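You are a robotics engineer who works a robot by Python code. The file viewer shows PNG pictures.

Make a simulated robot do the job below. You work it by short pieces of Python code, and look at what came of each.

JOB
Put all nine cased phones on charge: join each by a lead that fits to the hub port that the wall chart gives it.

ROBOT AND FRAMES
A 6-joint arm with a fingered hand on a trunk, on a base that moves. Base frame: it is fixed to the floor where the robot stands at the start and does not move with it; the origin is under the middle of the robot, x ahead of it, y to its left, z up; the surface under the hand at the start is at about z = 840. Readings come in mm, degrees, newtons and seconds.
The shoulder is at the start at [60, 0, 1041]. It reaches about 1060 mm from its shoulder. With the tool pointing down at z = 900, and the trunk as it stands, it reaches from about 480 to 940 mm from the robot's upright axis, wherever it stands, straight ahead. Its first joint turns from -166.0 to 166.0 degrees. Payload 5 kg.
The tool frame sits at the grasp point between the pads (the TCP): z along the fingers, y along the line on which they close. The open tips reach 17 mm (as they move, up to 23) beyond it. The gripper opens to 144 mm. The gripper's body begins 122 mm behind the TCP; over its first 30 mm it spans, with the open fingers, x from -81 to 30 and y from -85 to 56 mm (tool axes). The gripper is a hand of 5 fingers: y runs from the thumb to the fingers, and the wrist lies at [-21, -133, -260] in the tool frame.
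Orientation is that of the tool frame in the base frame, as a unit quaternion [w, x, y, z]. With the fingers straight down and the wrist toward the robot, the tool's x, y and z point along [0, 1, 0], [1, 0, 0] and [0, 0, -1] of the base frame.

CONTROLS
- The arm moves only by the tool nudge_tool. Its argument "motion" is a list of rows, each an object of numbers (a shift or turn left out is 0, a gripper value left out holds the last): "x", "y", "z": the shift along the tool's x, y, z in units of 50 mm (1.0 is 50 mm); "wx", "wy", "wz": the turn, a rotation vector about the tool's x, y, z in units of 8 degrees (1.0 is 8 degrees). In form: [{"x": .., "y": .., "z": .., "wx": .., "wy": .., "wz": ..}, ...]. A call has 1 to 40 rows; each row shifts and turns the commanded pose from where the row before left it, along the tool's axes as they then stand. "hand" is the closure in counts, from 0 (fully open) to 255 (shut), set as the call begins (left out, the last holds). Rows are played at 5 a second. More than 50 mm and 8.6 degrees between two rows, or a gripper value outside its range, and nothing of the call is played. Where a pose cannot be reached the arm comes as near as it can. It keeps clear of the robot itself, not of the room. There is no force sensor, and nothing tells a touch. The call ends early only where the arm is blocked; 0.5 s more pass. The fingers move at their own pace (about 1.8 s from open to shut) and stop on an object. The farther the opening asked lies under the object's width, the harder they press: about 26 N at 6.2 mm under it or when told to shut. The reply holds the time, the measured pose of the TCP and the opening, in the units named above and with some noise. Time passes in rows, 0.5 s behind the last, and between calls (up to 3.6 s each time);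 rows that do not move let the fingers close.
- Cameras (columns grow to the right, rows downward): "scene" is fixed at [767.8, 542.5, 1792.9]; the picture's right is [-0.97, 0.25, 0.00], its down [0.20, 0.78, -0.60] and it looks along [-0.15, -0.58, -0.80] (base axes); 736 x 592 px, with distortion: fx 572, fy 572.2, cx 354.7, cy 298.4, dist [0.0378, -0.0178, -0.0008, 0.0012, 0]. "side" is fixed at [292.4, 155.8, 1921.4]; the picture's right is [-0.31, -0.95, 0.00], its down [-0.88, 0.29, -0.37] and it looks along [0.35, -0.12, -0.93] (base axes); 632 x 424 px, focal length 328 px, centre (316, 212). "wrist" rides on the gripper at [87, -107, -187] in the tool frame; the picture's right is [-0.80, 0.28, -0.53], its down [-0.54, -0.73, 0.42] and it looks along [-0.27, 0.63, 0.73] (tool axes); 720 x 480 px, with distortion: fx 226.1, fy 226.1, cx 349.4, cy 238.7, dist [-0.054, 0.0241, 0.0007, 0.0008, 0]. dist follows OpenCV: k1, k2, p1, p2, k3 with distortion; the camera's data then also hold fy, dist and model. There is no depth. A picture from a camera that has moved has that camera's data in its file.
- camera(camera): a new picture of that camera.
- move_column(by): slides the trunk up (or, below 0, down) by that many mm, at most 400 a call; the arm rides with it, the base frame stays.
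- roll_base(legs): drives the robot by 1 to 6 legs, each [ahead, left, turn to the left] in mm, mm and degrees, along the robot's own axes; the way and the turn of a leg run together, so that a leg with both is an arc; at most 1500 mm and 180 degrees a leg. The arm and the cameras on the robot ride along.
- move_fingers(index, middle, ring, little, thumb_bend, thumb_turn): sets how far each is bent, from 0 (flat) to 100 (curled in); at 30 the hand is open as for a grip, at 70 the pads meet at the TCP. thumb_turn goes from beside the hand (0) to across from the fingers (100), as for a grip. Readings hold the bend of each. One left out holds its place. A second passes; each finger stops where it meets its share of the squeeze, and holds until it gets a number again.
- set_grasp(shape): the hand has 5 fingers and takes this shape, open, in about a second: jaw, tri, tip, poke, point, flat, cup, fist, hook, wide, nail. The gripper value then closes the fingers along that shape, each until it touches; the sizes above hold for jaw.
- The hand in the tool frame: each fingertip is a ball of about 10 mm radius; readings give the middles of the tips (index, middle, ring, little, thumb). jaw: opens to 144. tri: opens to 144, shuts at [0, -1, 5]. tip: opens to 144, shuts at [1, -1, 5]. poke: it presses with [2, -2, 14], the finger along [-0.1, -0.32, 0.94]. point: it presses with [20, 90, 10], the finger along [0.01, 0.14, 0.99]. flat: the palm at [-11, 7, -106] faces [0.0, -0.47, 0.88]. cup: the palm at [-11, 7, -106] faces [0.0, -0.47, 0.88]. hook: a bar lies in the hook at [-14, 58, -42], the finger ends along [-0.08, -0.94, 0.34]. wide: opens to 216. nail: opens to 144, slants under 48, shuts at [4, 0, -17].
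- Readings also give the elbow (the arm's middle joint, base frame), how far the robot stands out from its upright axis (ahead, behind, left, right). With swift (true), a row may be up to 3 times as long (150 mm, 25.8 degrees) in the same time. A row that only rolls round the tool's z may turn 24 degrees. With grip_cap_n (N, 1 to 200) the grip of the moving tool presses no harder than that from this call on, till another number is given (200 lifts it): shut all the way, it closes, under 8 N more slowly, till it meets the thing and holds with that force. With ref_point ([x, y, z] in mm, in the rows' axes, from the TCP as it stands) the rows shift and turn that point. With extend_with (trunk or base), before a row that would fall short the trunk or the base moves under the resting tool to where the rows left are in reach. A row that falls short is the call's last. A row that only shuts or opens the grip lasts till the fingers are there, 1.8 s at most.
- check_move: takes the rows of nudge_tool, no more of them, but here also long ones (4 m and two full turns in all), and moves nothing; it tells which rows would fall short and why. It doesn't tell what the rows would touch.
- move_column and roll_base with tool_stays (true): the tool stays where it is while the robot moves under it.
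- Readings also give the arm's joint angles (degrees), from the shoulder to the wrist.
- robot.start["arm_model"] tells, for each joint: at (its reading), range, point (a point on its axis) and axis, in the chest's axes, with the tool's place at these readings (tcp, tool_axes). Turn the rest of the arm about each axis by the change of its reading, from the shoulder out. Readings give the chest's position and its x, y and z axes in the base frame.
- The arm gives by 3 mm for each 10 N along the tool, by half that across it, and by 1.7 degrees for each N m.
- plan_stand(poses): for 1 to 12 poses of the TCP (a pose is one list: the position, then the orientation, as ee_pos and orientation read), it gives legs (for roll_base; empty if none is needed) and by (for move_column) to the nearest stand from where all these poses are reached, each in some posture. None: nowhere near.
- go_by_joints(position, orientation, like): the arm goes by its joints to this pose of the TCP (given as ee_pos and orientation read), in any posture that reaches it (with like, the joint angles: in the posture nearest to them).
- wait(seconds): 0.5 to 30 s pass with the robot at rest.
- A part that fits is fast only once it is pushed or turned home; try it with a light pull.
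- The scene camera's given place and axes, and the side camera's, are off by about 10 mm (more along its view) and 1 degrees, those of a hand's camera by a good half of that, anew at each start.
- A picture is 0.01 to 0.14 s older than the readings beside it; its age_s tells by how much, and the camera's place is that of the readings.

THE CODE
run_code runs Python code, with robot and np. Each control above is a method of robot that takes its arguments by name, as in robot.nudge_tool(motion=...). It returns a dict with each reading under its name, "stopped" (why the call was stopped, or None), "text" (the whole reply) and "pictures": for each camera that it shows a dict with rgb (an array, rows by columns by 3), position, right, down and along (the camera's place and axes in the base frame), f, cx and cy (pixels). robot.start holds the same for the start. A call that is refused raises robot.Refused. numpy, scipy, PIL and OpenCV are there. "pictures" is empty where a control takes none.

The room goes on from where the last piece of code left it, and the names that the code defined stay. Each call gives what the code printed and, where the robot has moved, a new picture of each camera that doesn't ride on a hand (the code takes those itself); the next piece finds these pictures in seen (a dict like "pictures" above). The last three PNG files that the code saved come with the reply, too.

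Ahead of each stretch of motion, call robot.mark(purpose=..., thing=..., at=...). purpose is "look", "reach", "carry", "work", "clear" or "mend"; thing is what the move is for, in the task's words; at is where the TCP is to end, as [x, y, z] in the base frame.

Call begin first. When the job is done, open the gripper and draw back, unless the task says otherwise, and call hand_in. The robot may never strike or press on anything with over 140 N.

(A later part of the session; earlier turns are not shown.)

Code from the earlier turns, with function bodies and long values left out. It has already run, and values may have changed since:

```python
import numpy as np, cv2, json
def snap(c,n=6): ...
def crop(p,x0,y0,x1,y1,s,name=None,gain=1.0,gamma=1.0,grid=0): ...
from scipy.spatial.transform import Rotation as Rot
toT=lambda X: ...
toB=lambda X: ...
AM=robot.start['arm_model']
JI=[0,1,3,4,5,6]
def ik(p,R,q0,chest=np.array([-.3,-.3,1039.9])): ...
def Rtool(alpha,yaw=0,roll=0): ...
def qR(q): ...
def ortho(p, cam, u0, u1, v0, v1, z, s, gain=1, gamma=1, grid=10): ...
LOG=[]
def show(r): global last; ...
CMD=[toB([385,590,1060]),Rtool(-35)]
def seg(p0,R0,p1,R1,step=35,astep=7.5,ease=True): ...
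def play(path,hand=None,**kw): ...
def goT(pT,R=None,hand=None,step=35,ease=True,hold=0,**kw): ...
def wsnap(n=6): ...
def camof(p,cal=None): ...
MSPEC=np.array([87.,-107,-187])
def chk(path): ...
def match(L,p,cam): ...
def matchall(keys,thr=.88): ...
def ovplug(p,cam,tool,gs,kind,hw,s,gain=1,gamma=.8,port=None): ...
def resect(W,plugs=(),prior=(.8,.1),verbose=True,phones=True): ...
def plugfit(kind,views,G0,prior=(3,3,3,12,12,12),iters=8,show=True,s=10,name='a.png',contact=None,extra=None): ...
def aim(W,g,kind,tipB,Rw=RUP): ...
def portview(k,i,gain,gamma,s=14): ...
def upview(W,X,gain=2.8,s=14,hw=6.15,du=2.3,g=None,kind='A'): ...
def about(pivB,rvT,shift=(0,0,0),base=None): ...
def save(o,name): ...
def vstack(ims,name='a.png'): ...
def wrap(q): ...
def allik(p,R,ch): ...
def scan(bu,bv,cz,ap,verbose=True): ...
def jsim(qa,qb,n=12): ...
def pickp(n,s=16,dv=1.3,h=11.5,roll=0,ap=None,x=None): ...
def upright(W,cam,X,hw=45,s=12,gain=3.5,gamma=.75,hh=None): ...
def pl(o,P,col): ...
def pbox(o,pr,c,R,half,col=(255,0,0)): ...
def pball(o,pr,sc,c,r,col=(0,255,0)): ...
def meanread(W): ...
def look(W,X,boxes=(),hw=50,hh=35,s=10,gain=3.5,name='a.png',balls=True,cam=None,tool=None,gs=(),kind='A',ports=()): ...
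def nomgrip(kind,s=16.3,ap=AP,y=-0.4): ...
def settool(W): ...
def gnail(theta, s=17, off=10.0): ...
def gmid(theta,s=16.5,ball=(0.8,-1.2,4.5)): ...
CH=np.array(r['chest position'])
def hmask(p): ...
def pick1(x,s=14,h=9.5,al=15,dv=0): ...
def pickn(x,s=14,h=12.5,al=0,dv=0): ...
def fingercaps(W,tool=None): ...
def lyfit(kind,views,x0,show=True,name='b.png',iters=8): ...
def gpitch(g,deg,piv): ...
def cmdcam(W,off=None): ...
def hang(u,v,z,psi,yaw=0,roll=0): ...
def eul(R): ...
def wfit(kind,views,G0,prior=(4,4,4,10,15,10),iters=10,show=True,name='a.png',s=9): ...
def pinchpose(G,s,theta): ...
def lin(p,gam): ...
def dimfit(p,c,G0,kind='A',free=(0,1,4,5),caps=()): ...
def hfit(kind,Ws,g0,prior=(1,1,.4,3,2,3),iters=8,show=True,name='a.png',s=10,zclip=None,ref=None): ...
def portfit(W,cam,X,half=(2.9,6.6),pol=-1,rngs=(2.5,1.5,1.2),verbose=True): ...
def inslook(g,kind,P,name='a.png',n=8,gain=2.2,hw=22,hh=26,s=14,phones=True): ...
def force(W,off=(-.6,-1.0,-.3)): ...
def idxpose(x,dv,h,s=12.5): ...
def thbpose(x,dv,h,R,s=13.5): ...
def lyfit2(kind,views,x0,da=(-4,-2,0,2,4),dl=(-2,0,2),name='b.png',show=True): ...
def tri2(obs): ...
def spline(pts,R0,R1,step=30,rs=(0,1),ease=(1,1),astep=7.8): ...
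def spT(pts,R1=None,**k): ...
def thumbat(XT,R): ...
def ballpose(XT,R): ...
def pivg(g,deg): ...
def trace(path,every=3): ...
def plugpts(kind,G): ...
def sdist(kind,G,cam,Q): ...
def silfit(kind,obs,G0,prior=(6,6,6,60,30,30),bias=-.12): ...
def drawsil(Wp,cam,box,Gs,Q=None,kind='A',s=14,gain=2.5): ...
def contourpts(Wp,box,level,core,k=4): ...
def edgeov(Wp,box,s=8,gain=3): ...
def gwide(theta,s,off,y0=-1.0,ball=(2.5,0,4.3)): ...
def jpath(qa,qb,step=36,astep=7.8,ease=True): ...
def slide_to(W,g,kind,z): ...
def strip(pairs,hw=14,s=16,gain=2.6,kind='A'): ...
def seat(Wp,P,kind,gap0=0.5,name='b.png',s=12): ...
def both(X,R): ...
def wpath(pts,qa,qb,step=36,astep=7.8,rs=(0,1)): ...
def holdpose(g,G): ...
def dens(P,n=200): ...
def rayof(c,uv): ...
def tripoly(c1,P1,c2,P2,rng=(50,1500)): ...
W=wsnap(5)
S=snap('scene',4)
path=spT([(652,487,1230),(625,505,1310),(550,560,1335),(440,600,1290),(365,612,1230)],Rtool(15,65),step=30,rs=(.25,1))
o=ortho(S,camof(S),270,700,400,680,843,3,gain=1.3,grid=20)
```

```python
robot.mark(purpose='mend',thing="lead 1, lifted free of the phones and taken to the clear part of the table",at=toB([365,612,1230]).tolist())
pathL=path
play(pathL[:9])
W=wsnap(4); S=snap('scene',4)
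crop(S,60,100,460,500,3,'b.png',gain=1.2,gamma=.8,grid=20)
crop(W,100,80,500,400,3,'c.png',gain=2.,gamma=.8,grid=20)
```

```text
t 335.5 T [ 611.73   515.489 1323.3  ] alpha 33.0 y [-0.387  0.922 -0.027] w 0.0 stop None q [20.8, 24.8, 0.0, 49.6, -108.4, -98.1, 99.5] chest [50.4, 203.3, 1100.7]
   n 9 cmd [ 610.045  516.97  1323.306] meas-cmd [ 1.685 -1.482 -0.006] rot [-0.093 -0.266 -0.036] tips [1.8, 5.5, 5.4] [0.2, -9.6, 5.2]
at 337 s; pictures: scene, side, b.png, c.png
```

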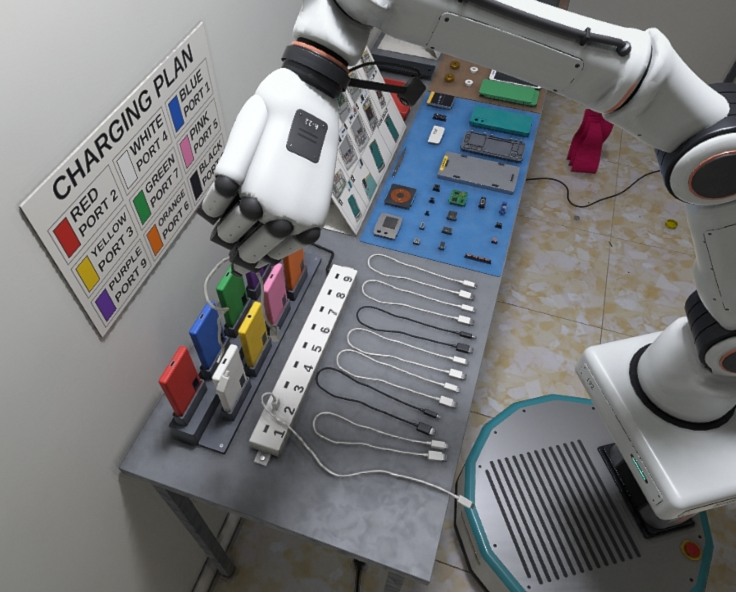

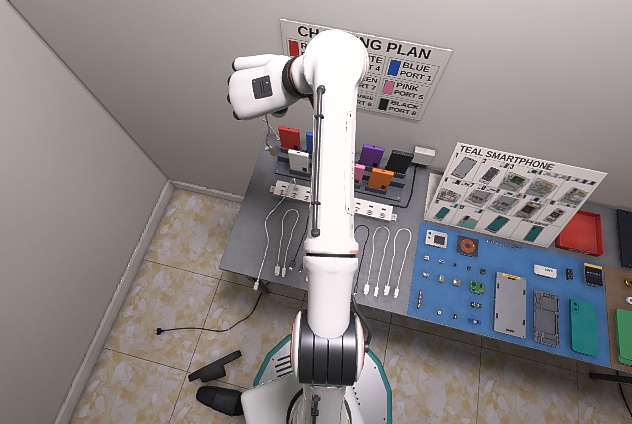

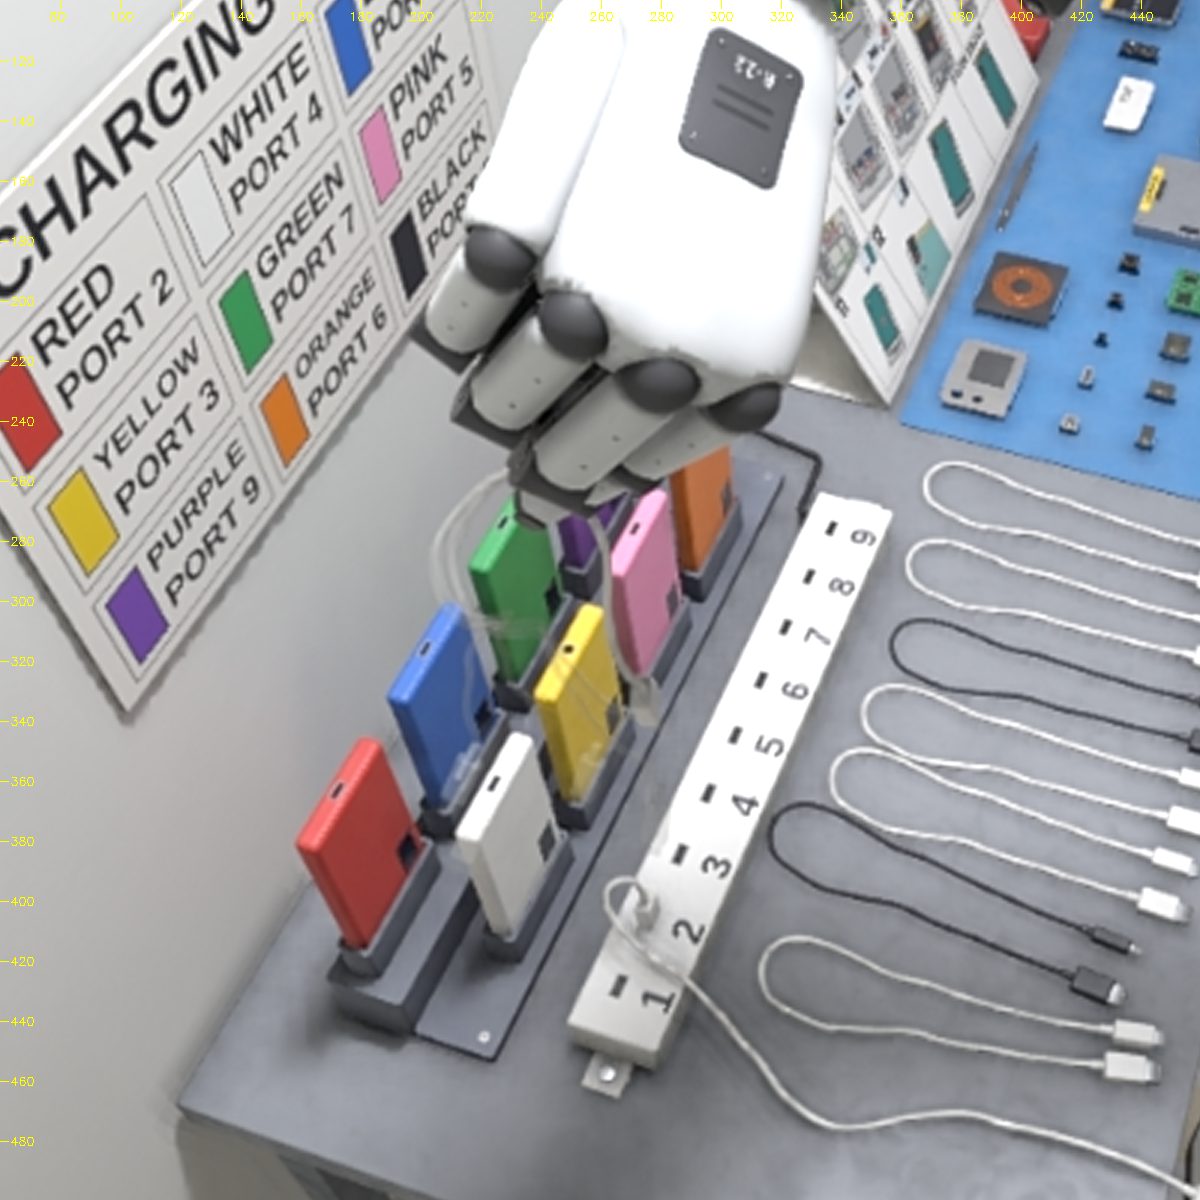

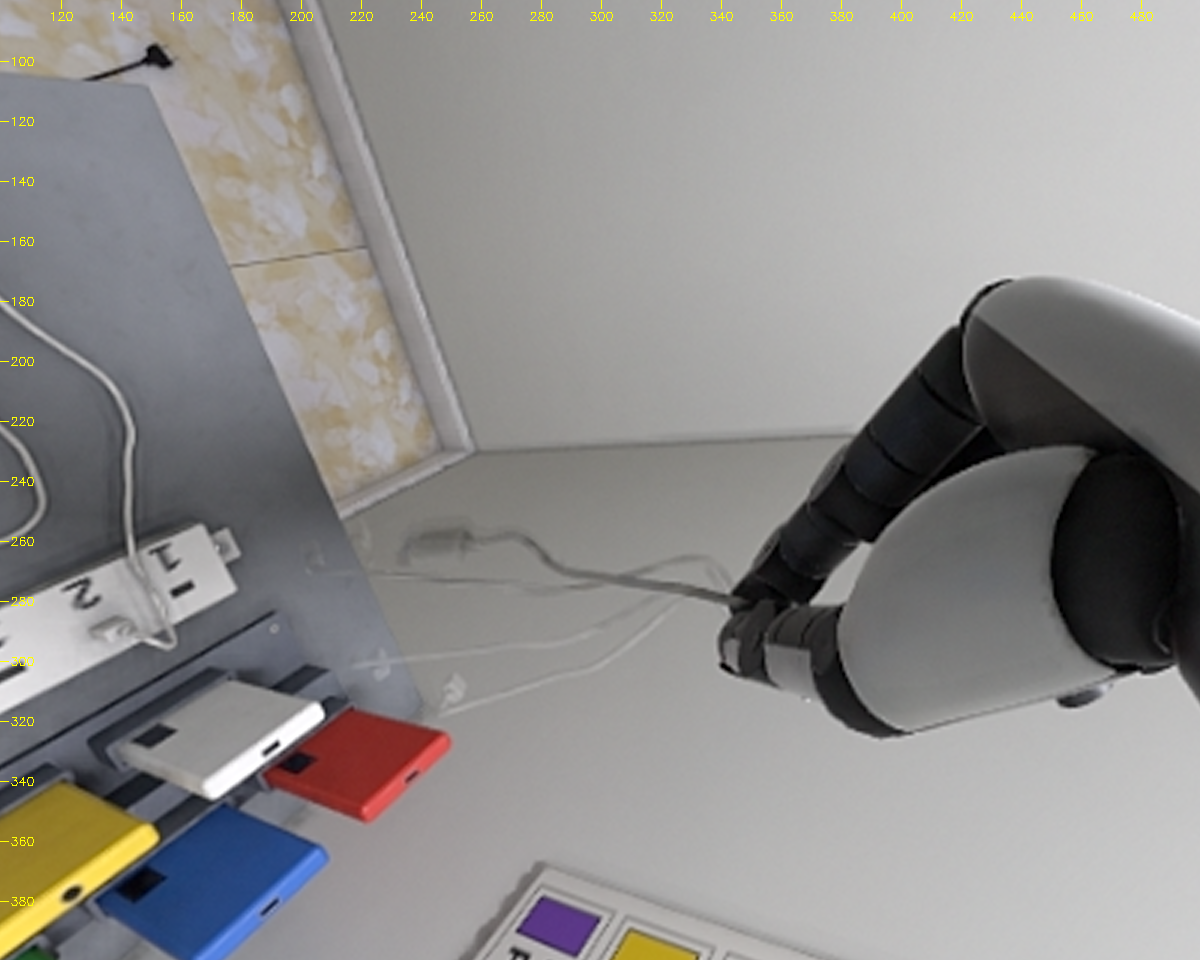

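```python
path=spT([(550,560,1330),(450,598,1290),(385,608,1215)],Rtool(15,65),step=30); chk(path)
play(path)
```

```text
rows 13 max joint step 4 smin 0.17 [   4.   22.   46. -108. -129.  100.] [  20.   25.   66.  -94. -100.  109.] cam z min 1373
t 344.8 T [ 385.971  606.604 1213.5  ] alpha 6.5 y [-0.905  0.425 -0.003] w 0.0 stop None q [3.8, 21.9, 0.0, 65.7, -95.4, -128.8, 100.6] chest [49.9, 203.1, 1101.7]
   n 13 cmd [ 385.  608. 1215.] meas-cmd [ 0.971 -1.396 -1.5  ] rot [-0.27  -0.057 -0.163] tips [1.8, 5.5, 5.4] [0.2, -9.6, 5.2]
at 345 s; pictures: scene, side
```

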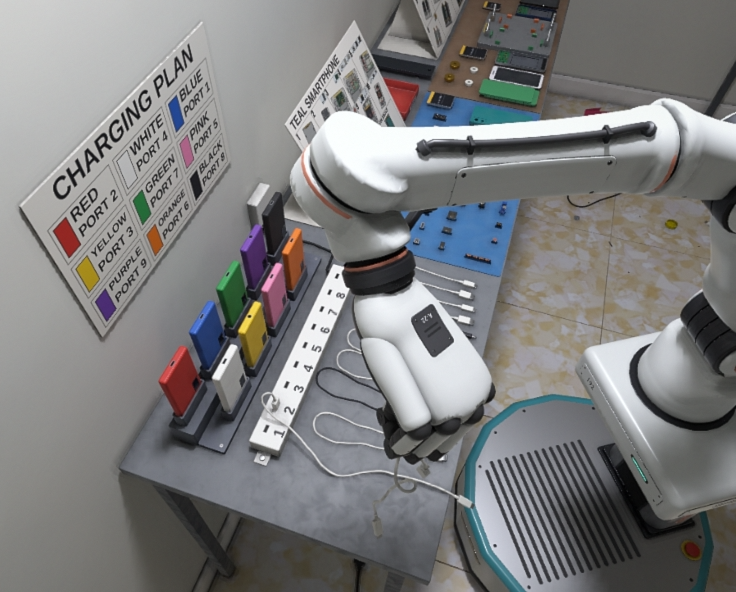

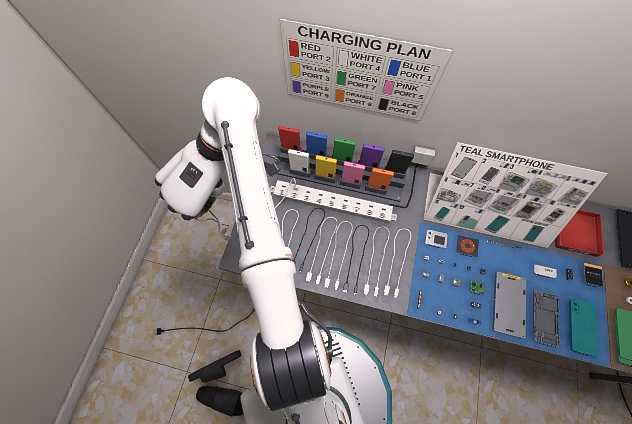

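```python
W=wsnap(3); S=snap('scene',3); D=snap('side',3)
crop(S,260,290,560,590,4,'a.png',gain=1.2,gamma=.8,grid=20)
crop(D,180,200,320,320,8,'b.png',gain=1.2,gamma=.8,grid=10)
crop(W,150,130,450,400,4,'c.png',gain=2.,gamma=.8,grid=20)
```

```text
at 346 s; pictures: a.png, b.png, c.png
```

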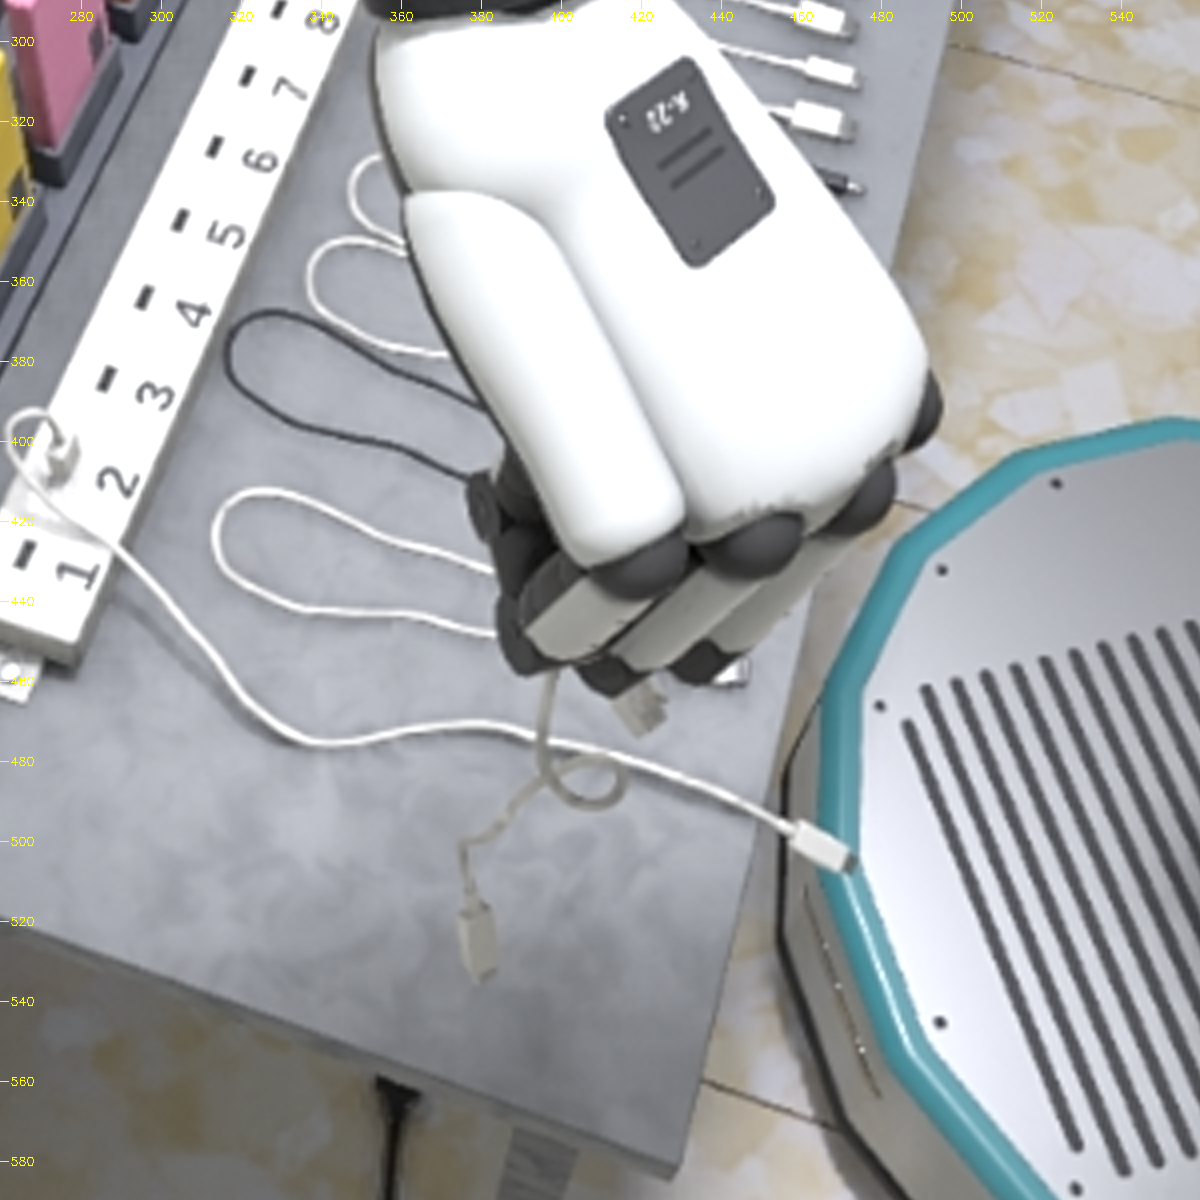

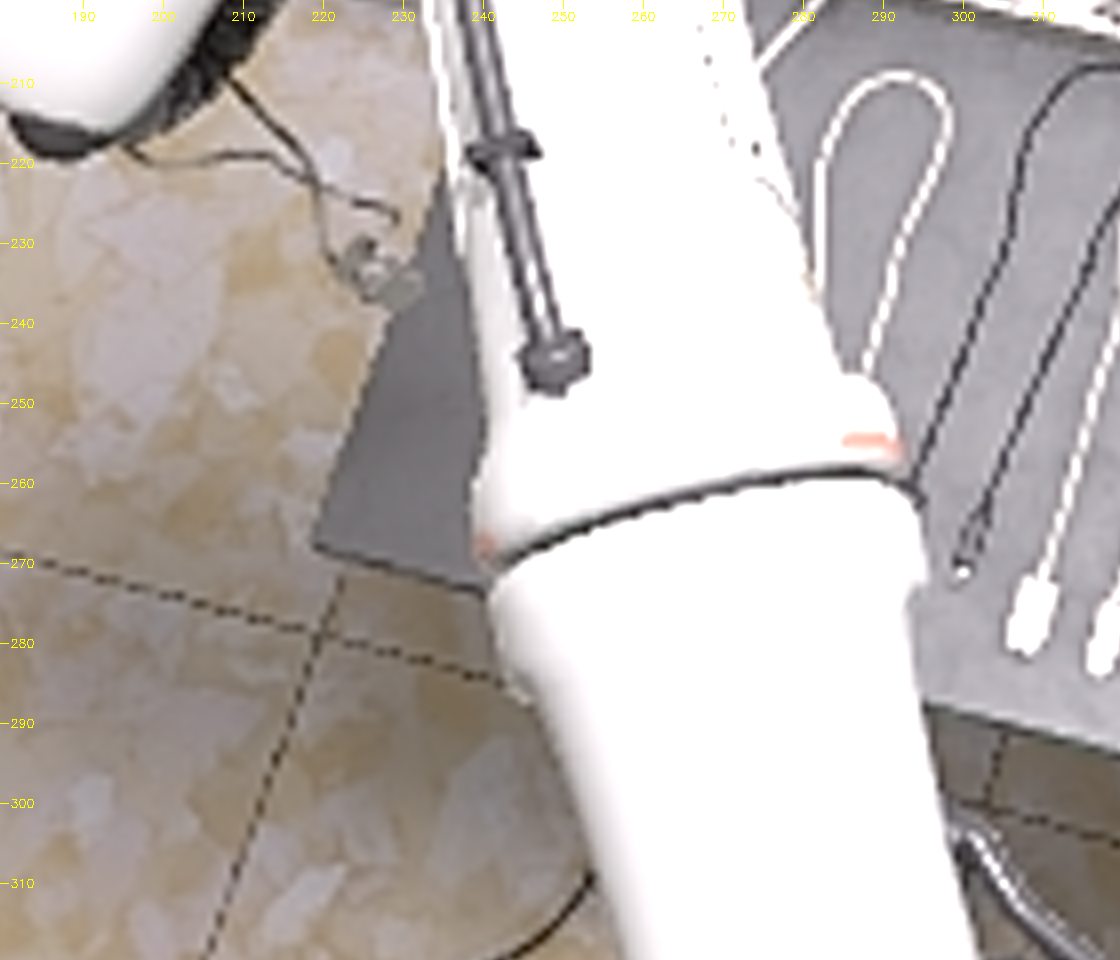

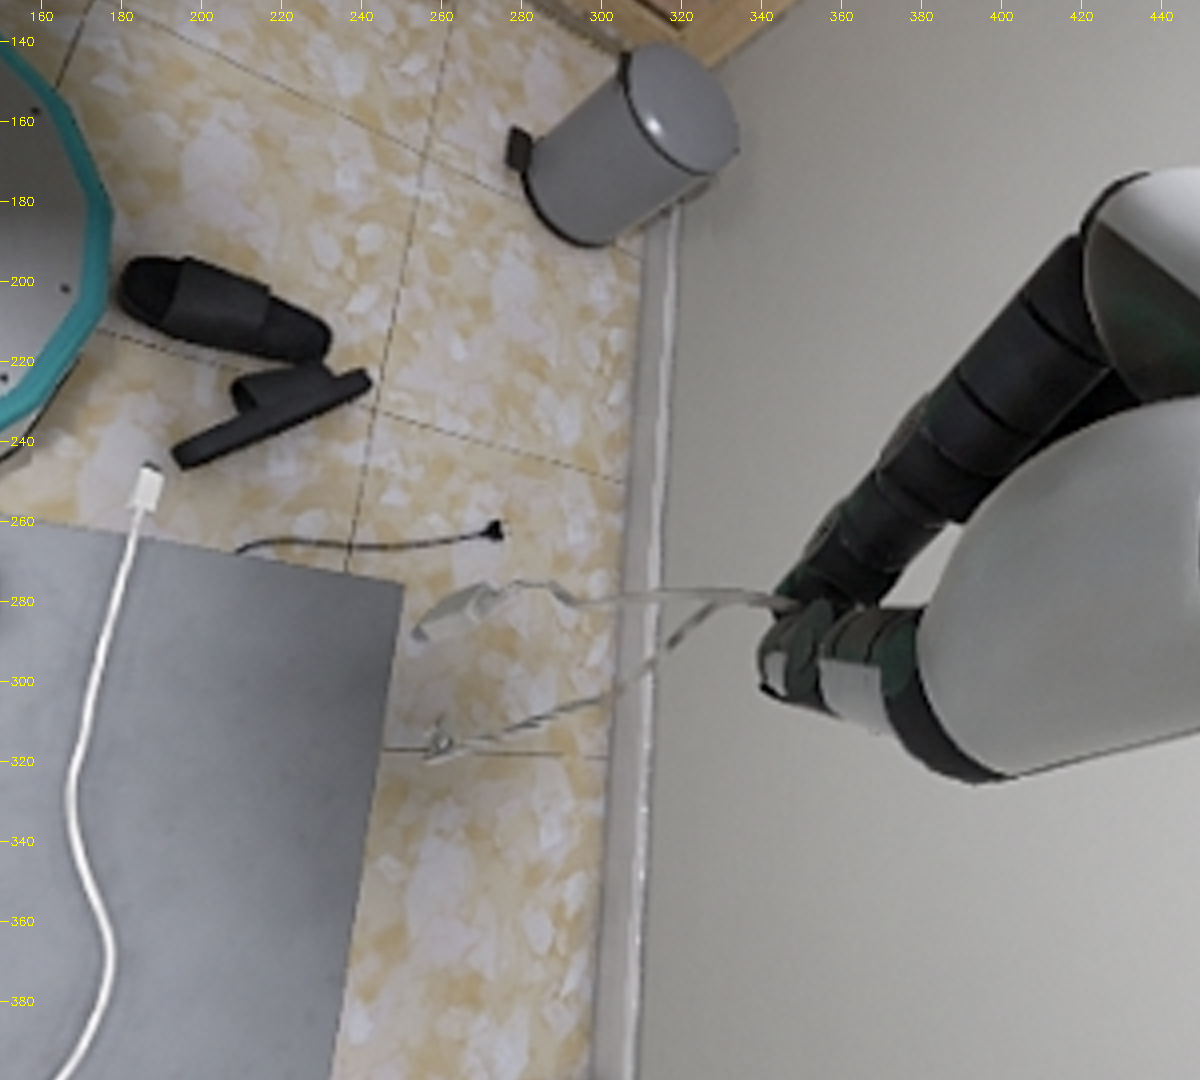

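```python
settool(W); cW=W['camr']; cS=camof(S); cD=camof(D)
print('C1 body',tri2([(cS,(378.5,523.5)),(cW,(259.5,315))]))
print('C1 tip',tri2([(cS,(380.5,534.5)),(cW,(260,312.5))]))
print('kink',tri2([(cS,(375.5,502)),(cW,(256,319))]))
print('A1 tip',tri2([(cS,(421.5,472)),(cW,(254,288.5))]))
sC=[(397.5,460),(395.5,474),(399,486),(407,491),(414,487),(412,480),(405,479.5),(396,485),(386,493),(375.5,502),(377,514)]
wC=[(328,281),(318,289),(304,303),(284,310),(268,315),(256,319)]
print(tripoly(cW,wC,cS,sC,(200,600)).round(1))
crop(W,240,265,300,330,16,'c.png',gain=1.6,gamma=1,grid=10); crop(S,360,450,440,545,12,'a.png',gain=1.2,grid=10)
```

```text
C1 body (array([402.588, 629.646, 957.446]), [array([-1. , -0.2]), array([ 0. , -0.9])])
C1 tip (array([396.604, 638.199, 939.915]), [array([-1.3, -0.3]), array([-0., -1.])])
kink (array([412.345, 611.314, 985.793]), [array([-0., -0.]), array([ 0., -0.])])
A1 tip (array([ 367.961,  573.961, 1045.779]), [array([-4.2, -0.4]), array([-0.1, -3.9])])
[[ 369.2  627.6 1147.     0.1]
 [ 378.7  621.9 1134.1    0.2]
 [ 393.4  626.9 1097.6    0.1]
 [ 401.   621.1 1055.5    0.1]
 [ 405.5  627.6  994.1    0.1]
 [ 412.3  611.5  985.4    0.1]]
at 346 s; pictures: c.png, a.png
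```

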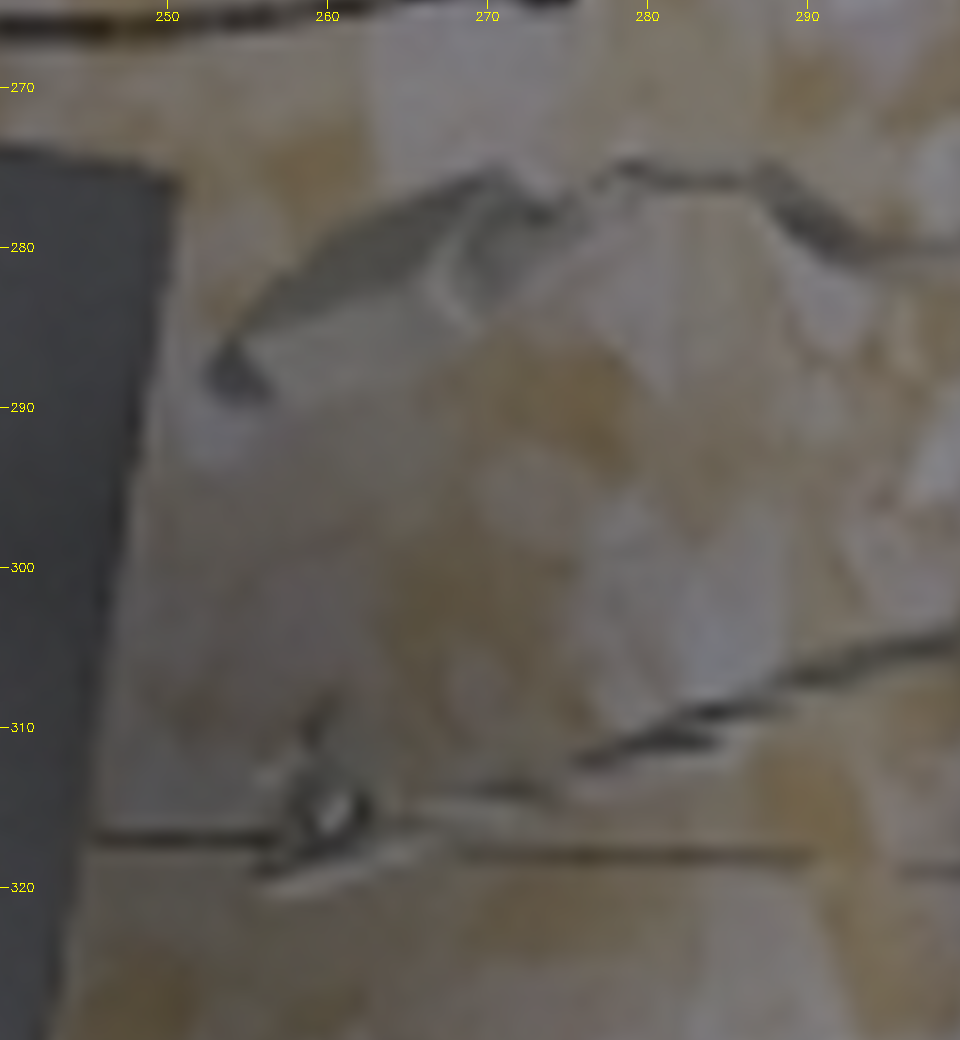

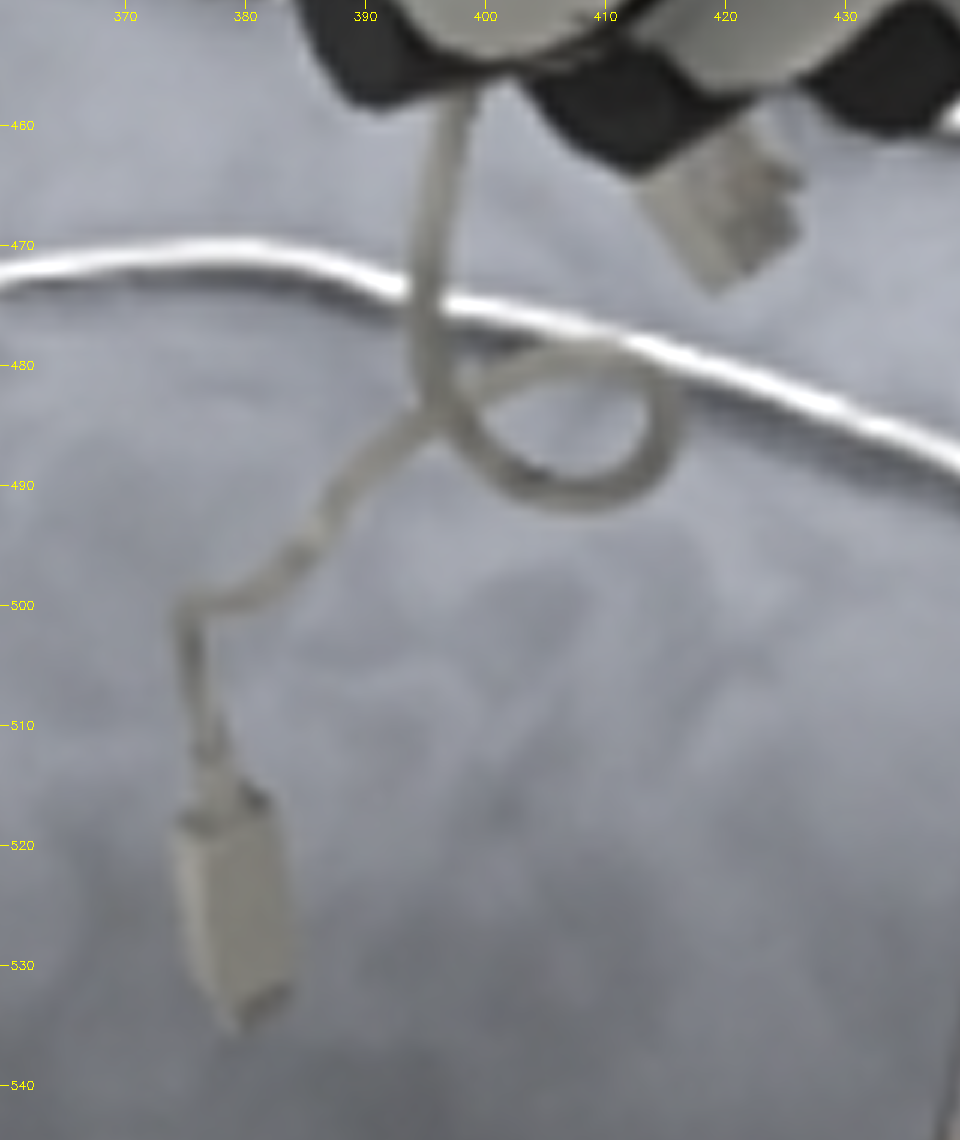

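```python
robot.mark(purpose='mend',thing="lead 1, laid back on the table with both plugs to the front",at=toB([622,610,863]).tolist())
path=spT([(358,586,1150),(368,585,1105),(415,598,1055),(468,611,1005),(545,613,930),(622,610,864)],Rtool(12,65),step=24); chk(path)
play(path)
W=wsnap(3); S=snap('scene',4); D=snap('side',3); settool(W)
save(ortho(S,camof(S),270,700,400,680,843,3,gain=1.3,grid=20),'a.png')
crop(W,0,0,500,400,2.5,'c.png',gain=2.,gamma=.8,grid=20)
```

```text
rows 26 max joint step 16 smin 0.02 [   4.   15.   14. -110. -131.   75.] [  11.   81.   87.  -97. -108.   98.] cam z min 1029
t 351.7 T [585.691 609.163 893.4  ] alpha 5.6 y [-0.905  0.425 -0.005] w 0.0 stop None q [10.4, 85.3, 0.0, 2.1, -91.5, -138.3, 102.8] chest [51.2, 203.5, 1107.6]
   n 26 cmd [622. 610. 864.] meas-cmd [-36.309  -0.837  29.4  ] rot [ 0.168 -0.418 -0.158] tips [1.8, 5.5, 5.4] [0.2, -9.6, 5.2]
t: 351.7
ee_pos: [822.6, 193.5, 893.4]
orientation: [0.104, -0.274, 0.956, 0.027]
gripper_width: 0.0
shape: tip
bend: [69.0, 100.0, 100.0, 100.0, 70.0, 100.0]
fingertips: [[1.8, 5.5, 5.4], [-11.2, -2.7, -83.2], [-36.3, -6.4, -93.0], [-54.0, -8.1, -100.1], [0.2, -9.6, 5.2]]
joint angles: [10.4, 85.3, 0.0, 2.1, -91.5, -138.3, 102.8]
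elbow: [458.7, 139.9, 1097.5]
out of reach, approached as far as the arm can: row 23 (row 23: the arm is stretched; short by 15.0 mm and 0.0 degrees)
joints allow a turn about the tool's z of: [0.0, 0.0]
trunk travel left (down, up): [-510.0, 80.0]
robot x, y, heading: [48.6, 202.5, -0.5]
stands out: [882.0, 319.0, 319.0, 319.0]
chest position: [51.2, 203.5, 1107.6]
chest axes: [[1.0, -0.0015, -0.002], [0.0015, 1.0, -0.0001], [0.002, 0.0001, 1.0]]
at 352 s; pictures: scene, side, a.png, c.png
```

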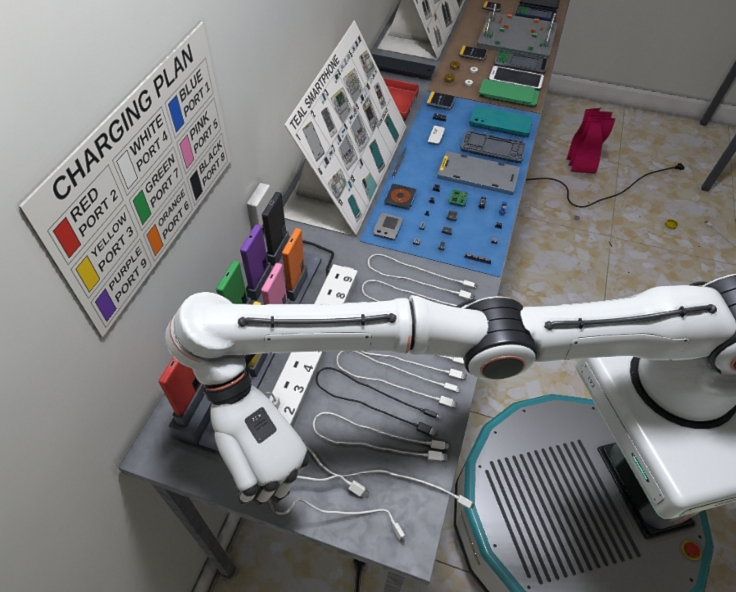

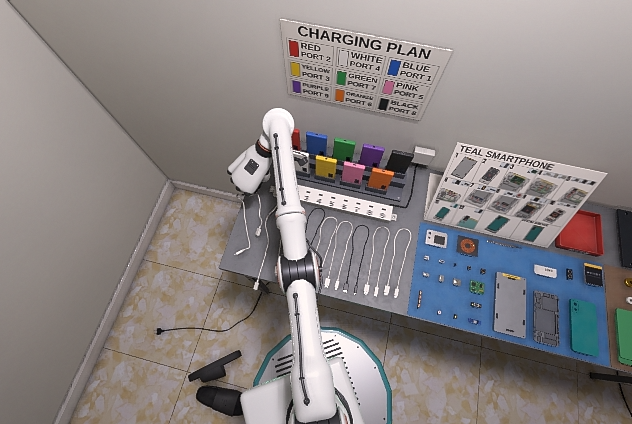

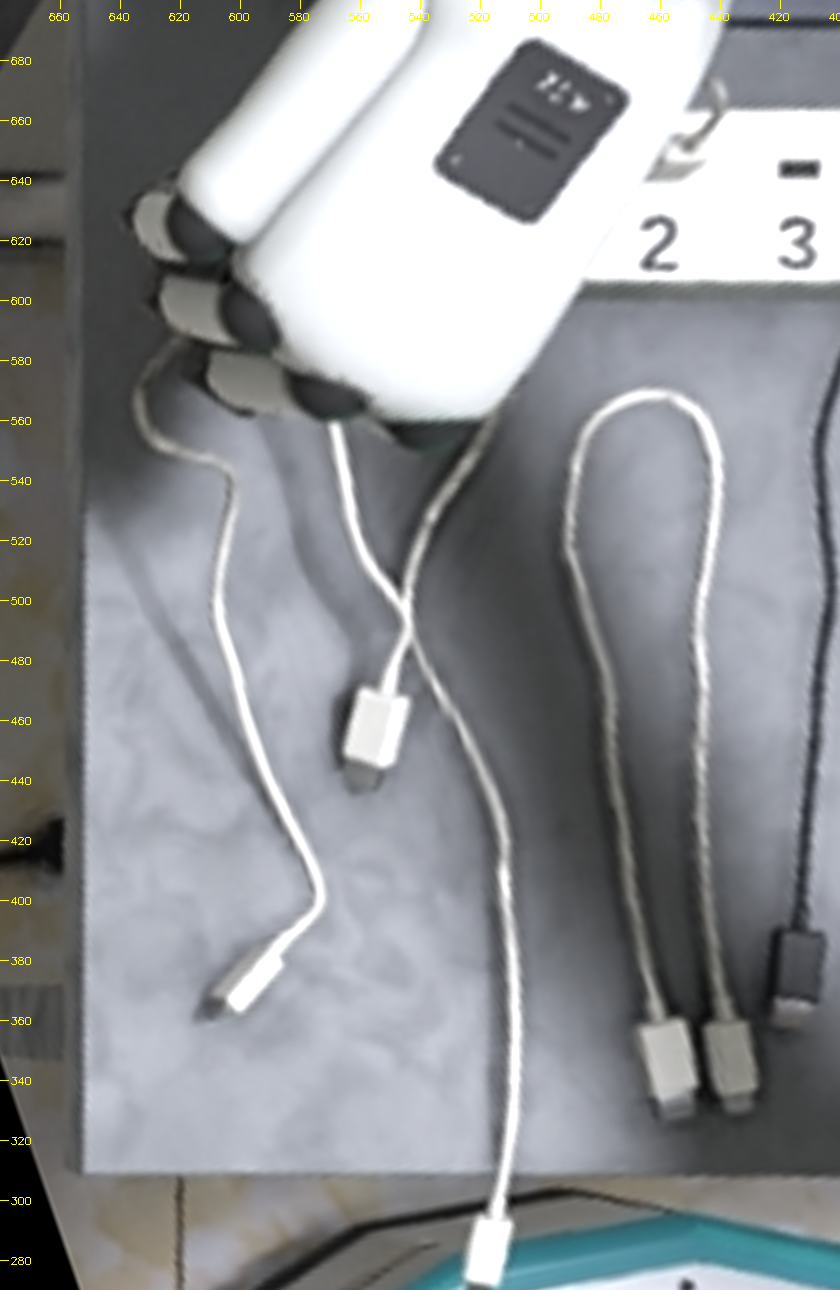

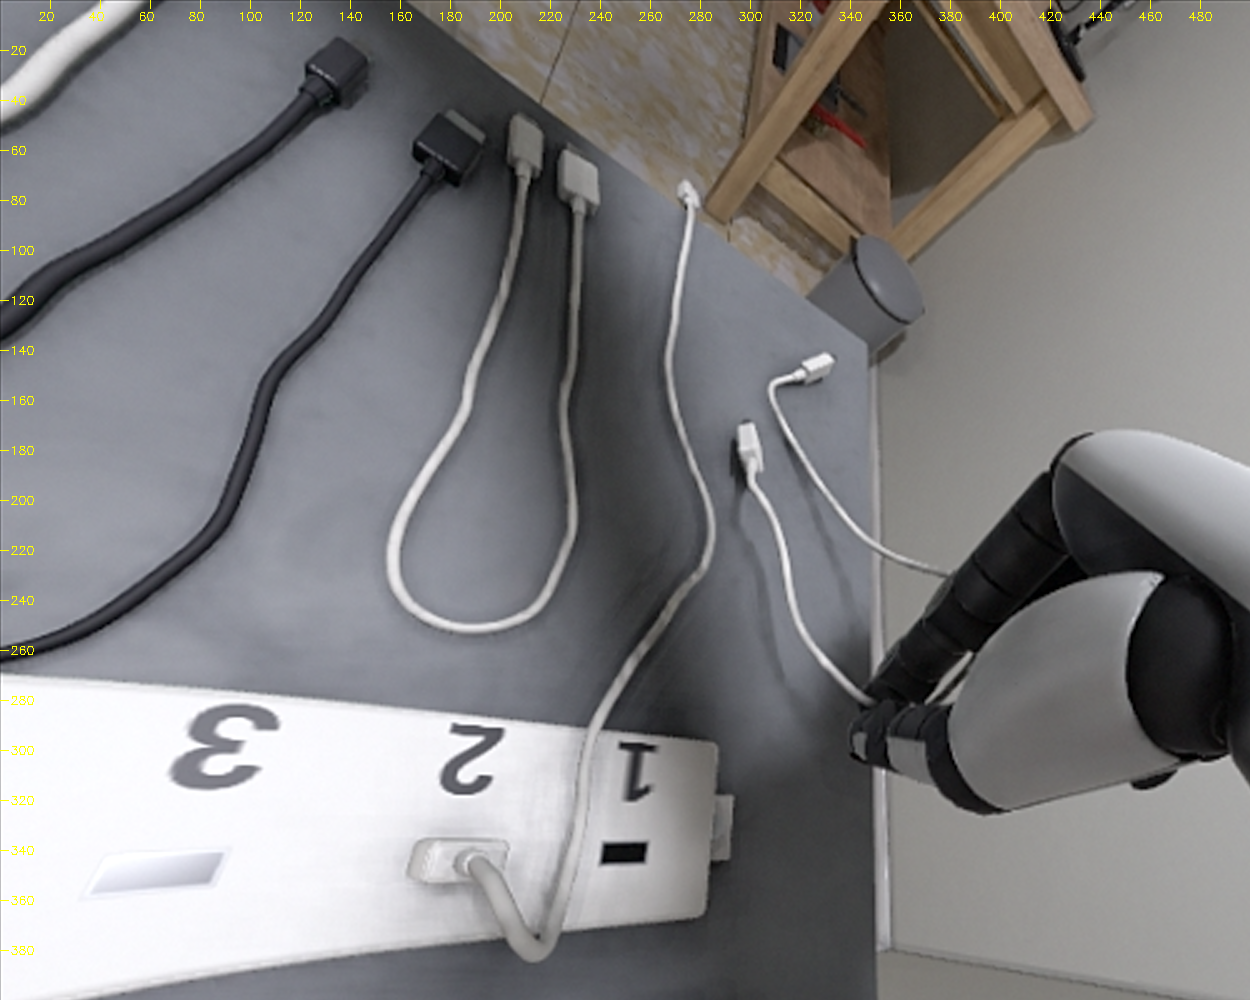

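```python
def resync():
    rs=[robot.camera(camera='side') for _ in range(4)]
    CMD[0]=np.mean([r['ee_pos'] for r in rs],0); CMD[1]=Rot.from_matrix([qR(r['orientation']) for r in rs]).mean().as_matrix(); LOG[-1]['cmd']=(CMD[0].copy(),CMD[1].copy()); print('resync',toT(CMD[0]))
def safe(path,smin=.1):
    q=np.array(last['joint angles'],float); ch=np.array(last['chest position']); lim=np.array(AM['range']); mx=0; sm=9; Q=[]; cz=1e9
    for p,R in path:
        qn,e,s=ik(p,R,q,ch); mx=max(mx,np.abs(qn-q).max()); sm=min(sm,s); q=qn; Q.append(q.copy()); cz=min(cz,(p+R@MSPEC)[2])
        assert e<.01,('unreachable',toT(p))
    Q=np.array(Q); print('   rows',len(path),'jstep %.0f smin %.2f'%(mx,sm),Q.min(0)[JI].round(),Q.max(0)[JI].round(),'cam z %.0f'%cz)
    assert (Q[:,JI]>lim[JI,0]+2).all() and (Q[:,JI]<lim[JI,1]-2).all(),'limit'
    assert sm>smin,'singular'
    return path
resync()
path=seg(CMD[0],CMD[1],toB([600,600,872]),Rtool(20,38),25); trace(path,1)
play(path)
```

```text
Traceback (most recent call last):
  File "code235", line 13, in <module>
    resync()
    ~~~~~~^^
  File "code235", line 3, in resync
    CMD[0]=np.mean([r['ee_pos'] for r in rs],0); CMD[1]=Rot.from_matrix([qR(r['orientation']) for r in rs]).mean().as_matrix(); LOG[-1]['cmd']=(CMD[0].copy(),CMD[1].copy()); print('resync',toT(CMD[0]))
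                    ~^^^^^^^^^^
KeyError: 'ee_pos'
at 352 s; pictures: none, as the robot has not moved
```

```python
def resync():
    CMD[0]=np.array(last['ee_pos'],float); CMD[1]=qR(last['orientation']); LOG[-1]['cmd']=(CMD[0].copy(),CMD[1].copy()); print('resync',toT(CMD[0]))
resync()
path=seg(CMD[0],CMD[1],toB([600,600,872]),Rtool(20,38),25); trace(path,1)
print(both(np.array([600,600,872.]),Rtool(20,38)), CH)
print([ (l['t'],l['text'][l['text'].find('out of'):][:150]) for l in LOG if 'short' in l.get('text','')])
```

```text
resync [585.691 609.163 893.4  ]
   0 [588. 608. 890.] [  11.   91.   -9.  -87. -142.  111.] e 0.0 s 0.11 step 11
   1 [591. 606. 885.] [  12.   98.  -21.  -85. -141.  117.] e 0.0 s 0.19 step 12
   2 [595. 603. 880.] [  13.  104.  -31.  -87. -137.  121.] e 0.0 s 0.26 step 10
   3 [598. 601. 875.] [  14.  109.  -39.  -89. -132.  123.] e 0.0 s 0.32 step 8
   4 [600. 600. 872.] [  14.  111.  -43.  -91. -129.  124.] e 0.0 s 0.35 step 4
[  14   52   67 -112  -77   64] s0.27 | [  14   52   67   25   77 -159] s0.28 [  51.5  202.4 1100.5]
[(351.7, 'out of reach, approached as far as the arm can: row 23 (row 23: the arm is stretched; short by 15.0 mm and 0.0 degrees)\njoints allow a turn about the ')]
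at 352 s; pictures: none, as the robot has not moved
```

```python
path=seg(CMD[0],CMD[1],toB([600,600,872]),Rtool(20,38),25,astep=6)
play(path)
W=wsnap(5); resect(W,plugs=('A3','C3')); S=snap('scene',4)
save(ortho(S,camof(S),270,700,400,680,843,3,gain=1.3,grid=20),'a.png')
crop(W,100,0,500,400,2.5,'c.png',gain=2.,gamma=.8,grid=20)
```

```text
t 352.3 T [586.925 608.175 891.3  ] alpha 5.7 y [-0.898  0.44  -0.005] w 0.0 stop None q [10.5, 84.9, 0.0, 3.1, -92.4, -137.0, 102.2] chest [51.3, 203.4, 1107.6]
   n 7 cmd [600. 600. 872.] meas-cmd [-13.075   8.175  19.3  ] rot [-6.295  4.737 25.834] tips [1.8, 5.5, 5.4] [0.2, -9.6, 5.2]
t: 352.3
ee_pos: [823.1, 192.0, 891.3]
orientation: [0.103, -0.266, 0.958, 0.026]
gripper_width: 0.0
shape: tip
bend: [69.0, 100.0, 100.0, 100.0, 70.0, 100.0]
fingertips: [[1.8, 5.5, 5.4], [-11.2, -2.7, -83.2], [-36.3, -6.4, -93.0], [-54.0, -8.1, -100.1], [0.2, -9.6, 5.2]]
joint angles: [10.5, 84.9, 0.0, 3.1, -92.4, -137.0, 102.2]
elbow: [457.7, 134.8, 1097.6]
out of reach, approached as far as the arm can: row 2 (row 2: joint 3 at its end (1 is at the shoulder); short by 3.0 mm and 4.0 degrees)
joints allow a turn about the tool's z of: [0.0, 0.0]
trunk travel left (down, up): [-516.0, 74.0]
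robot x, y, heading: [48.6, 202.5, -0.5]
stands out: [882.0, 319.0, 319.0, 319.0]
chest position: [51.3, 203.4, 1107.6]
chest axes: [[1.0, -0.0015, -0.002], [0.0015, 1.0, -0.0001], [0.002, 0.0001, 1.0]]
resect n 4 2 cost 30/73 d [ 0.838 -1.398  0.457 -0.161  0.052 -0.004] tool [586.826 607.761 892.196] -cmd [-13.174   7.761  20.196] rot [-6.334  4.601 25.706]
at 354 s; pictures: scene, side, a.png, c.png
```

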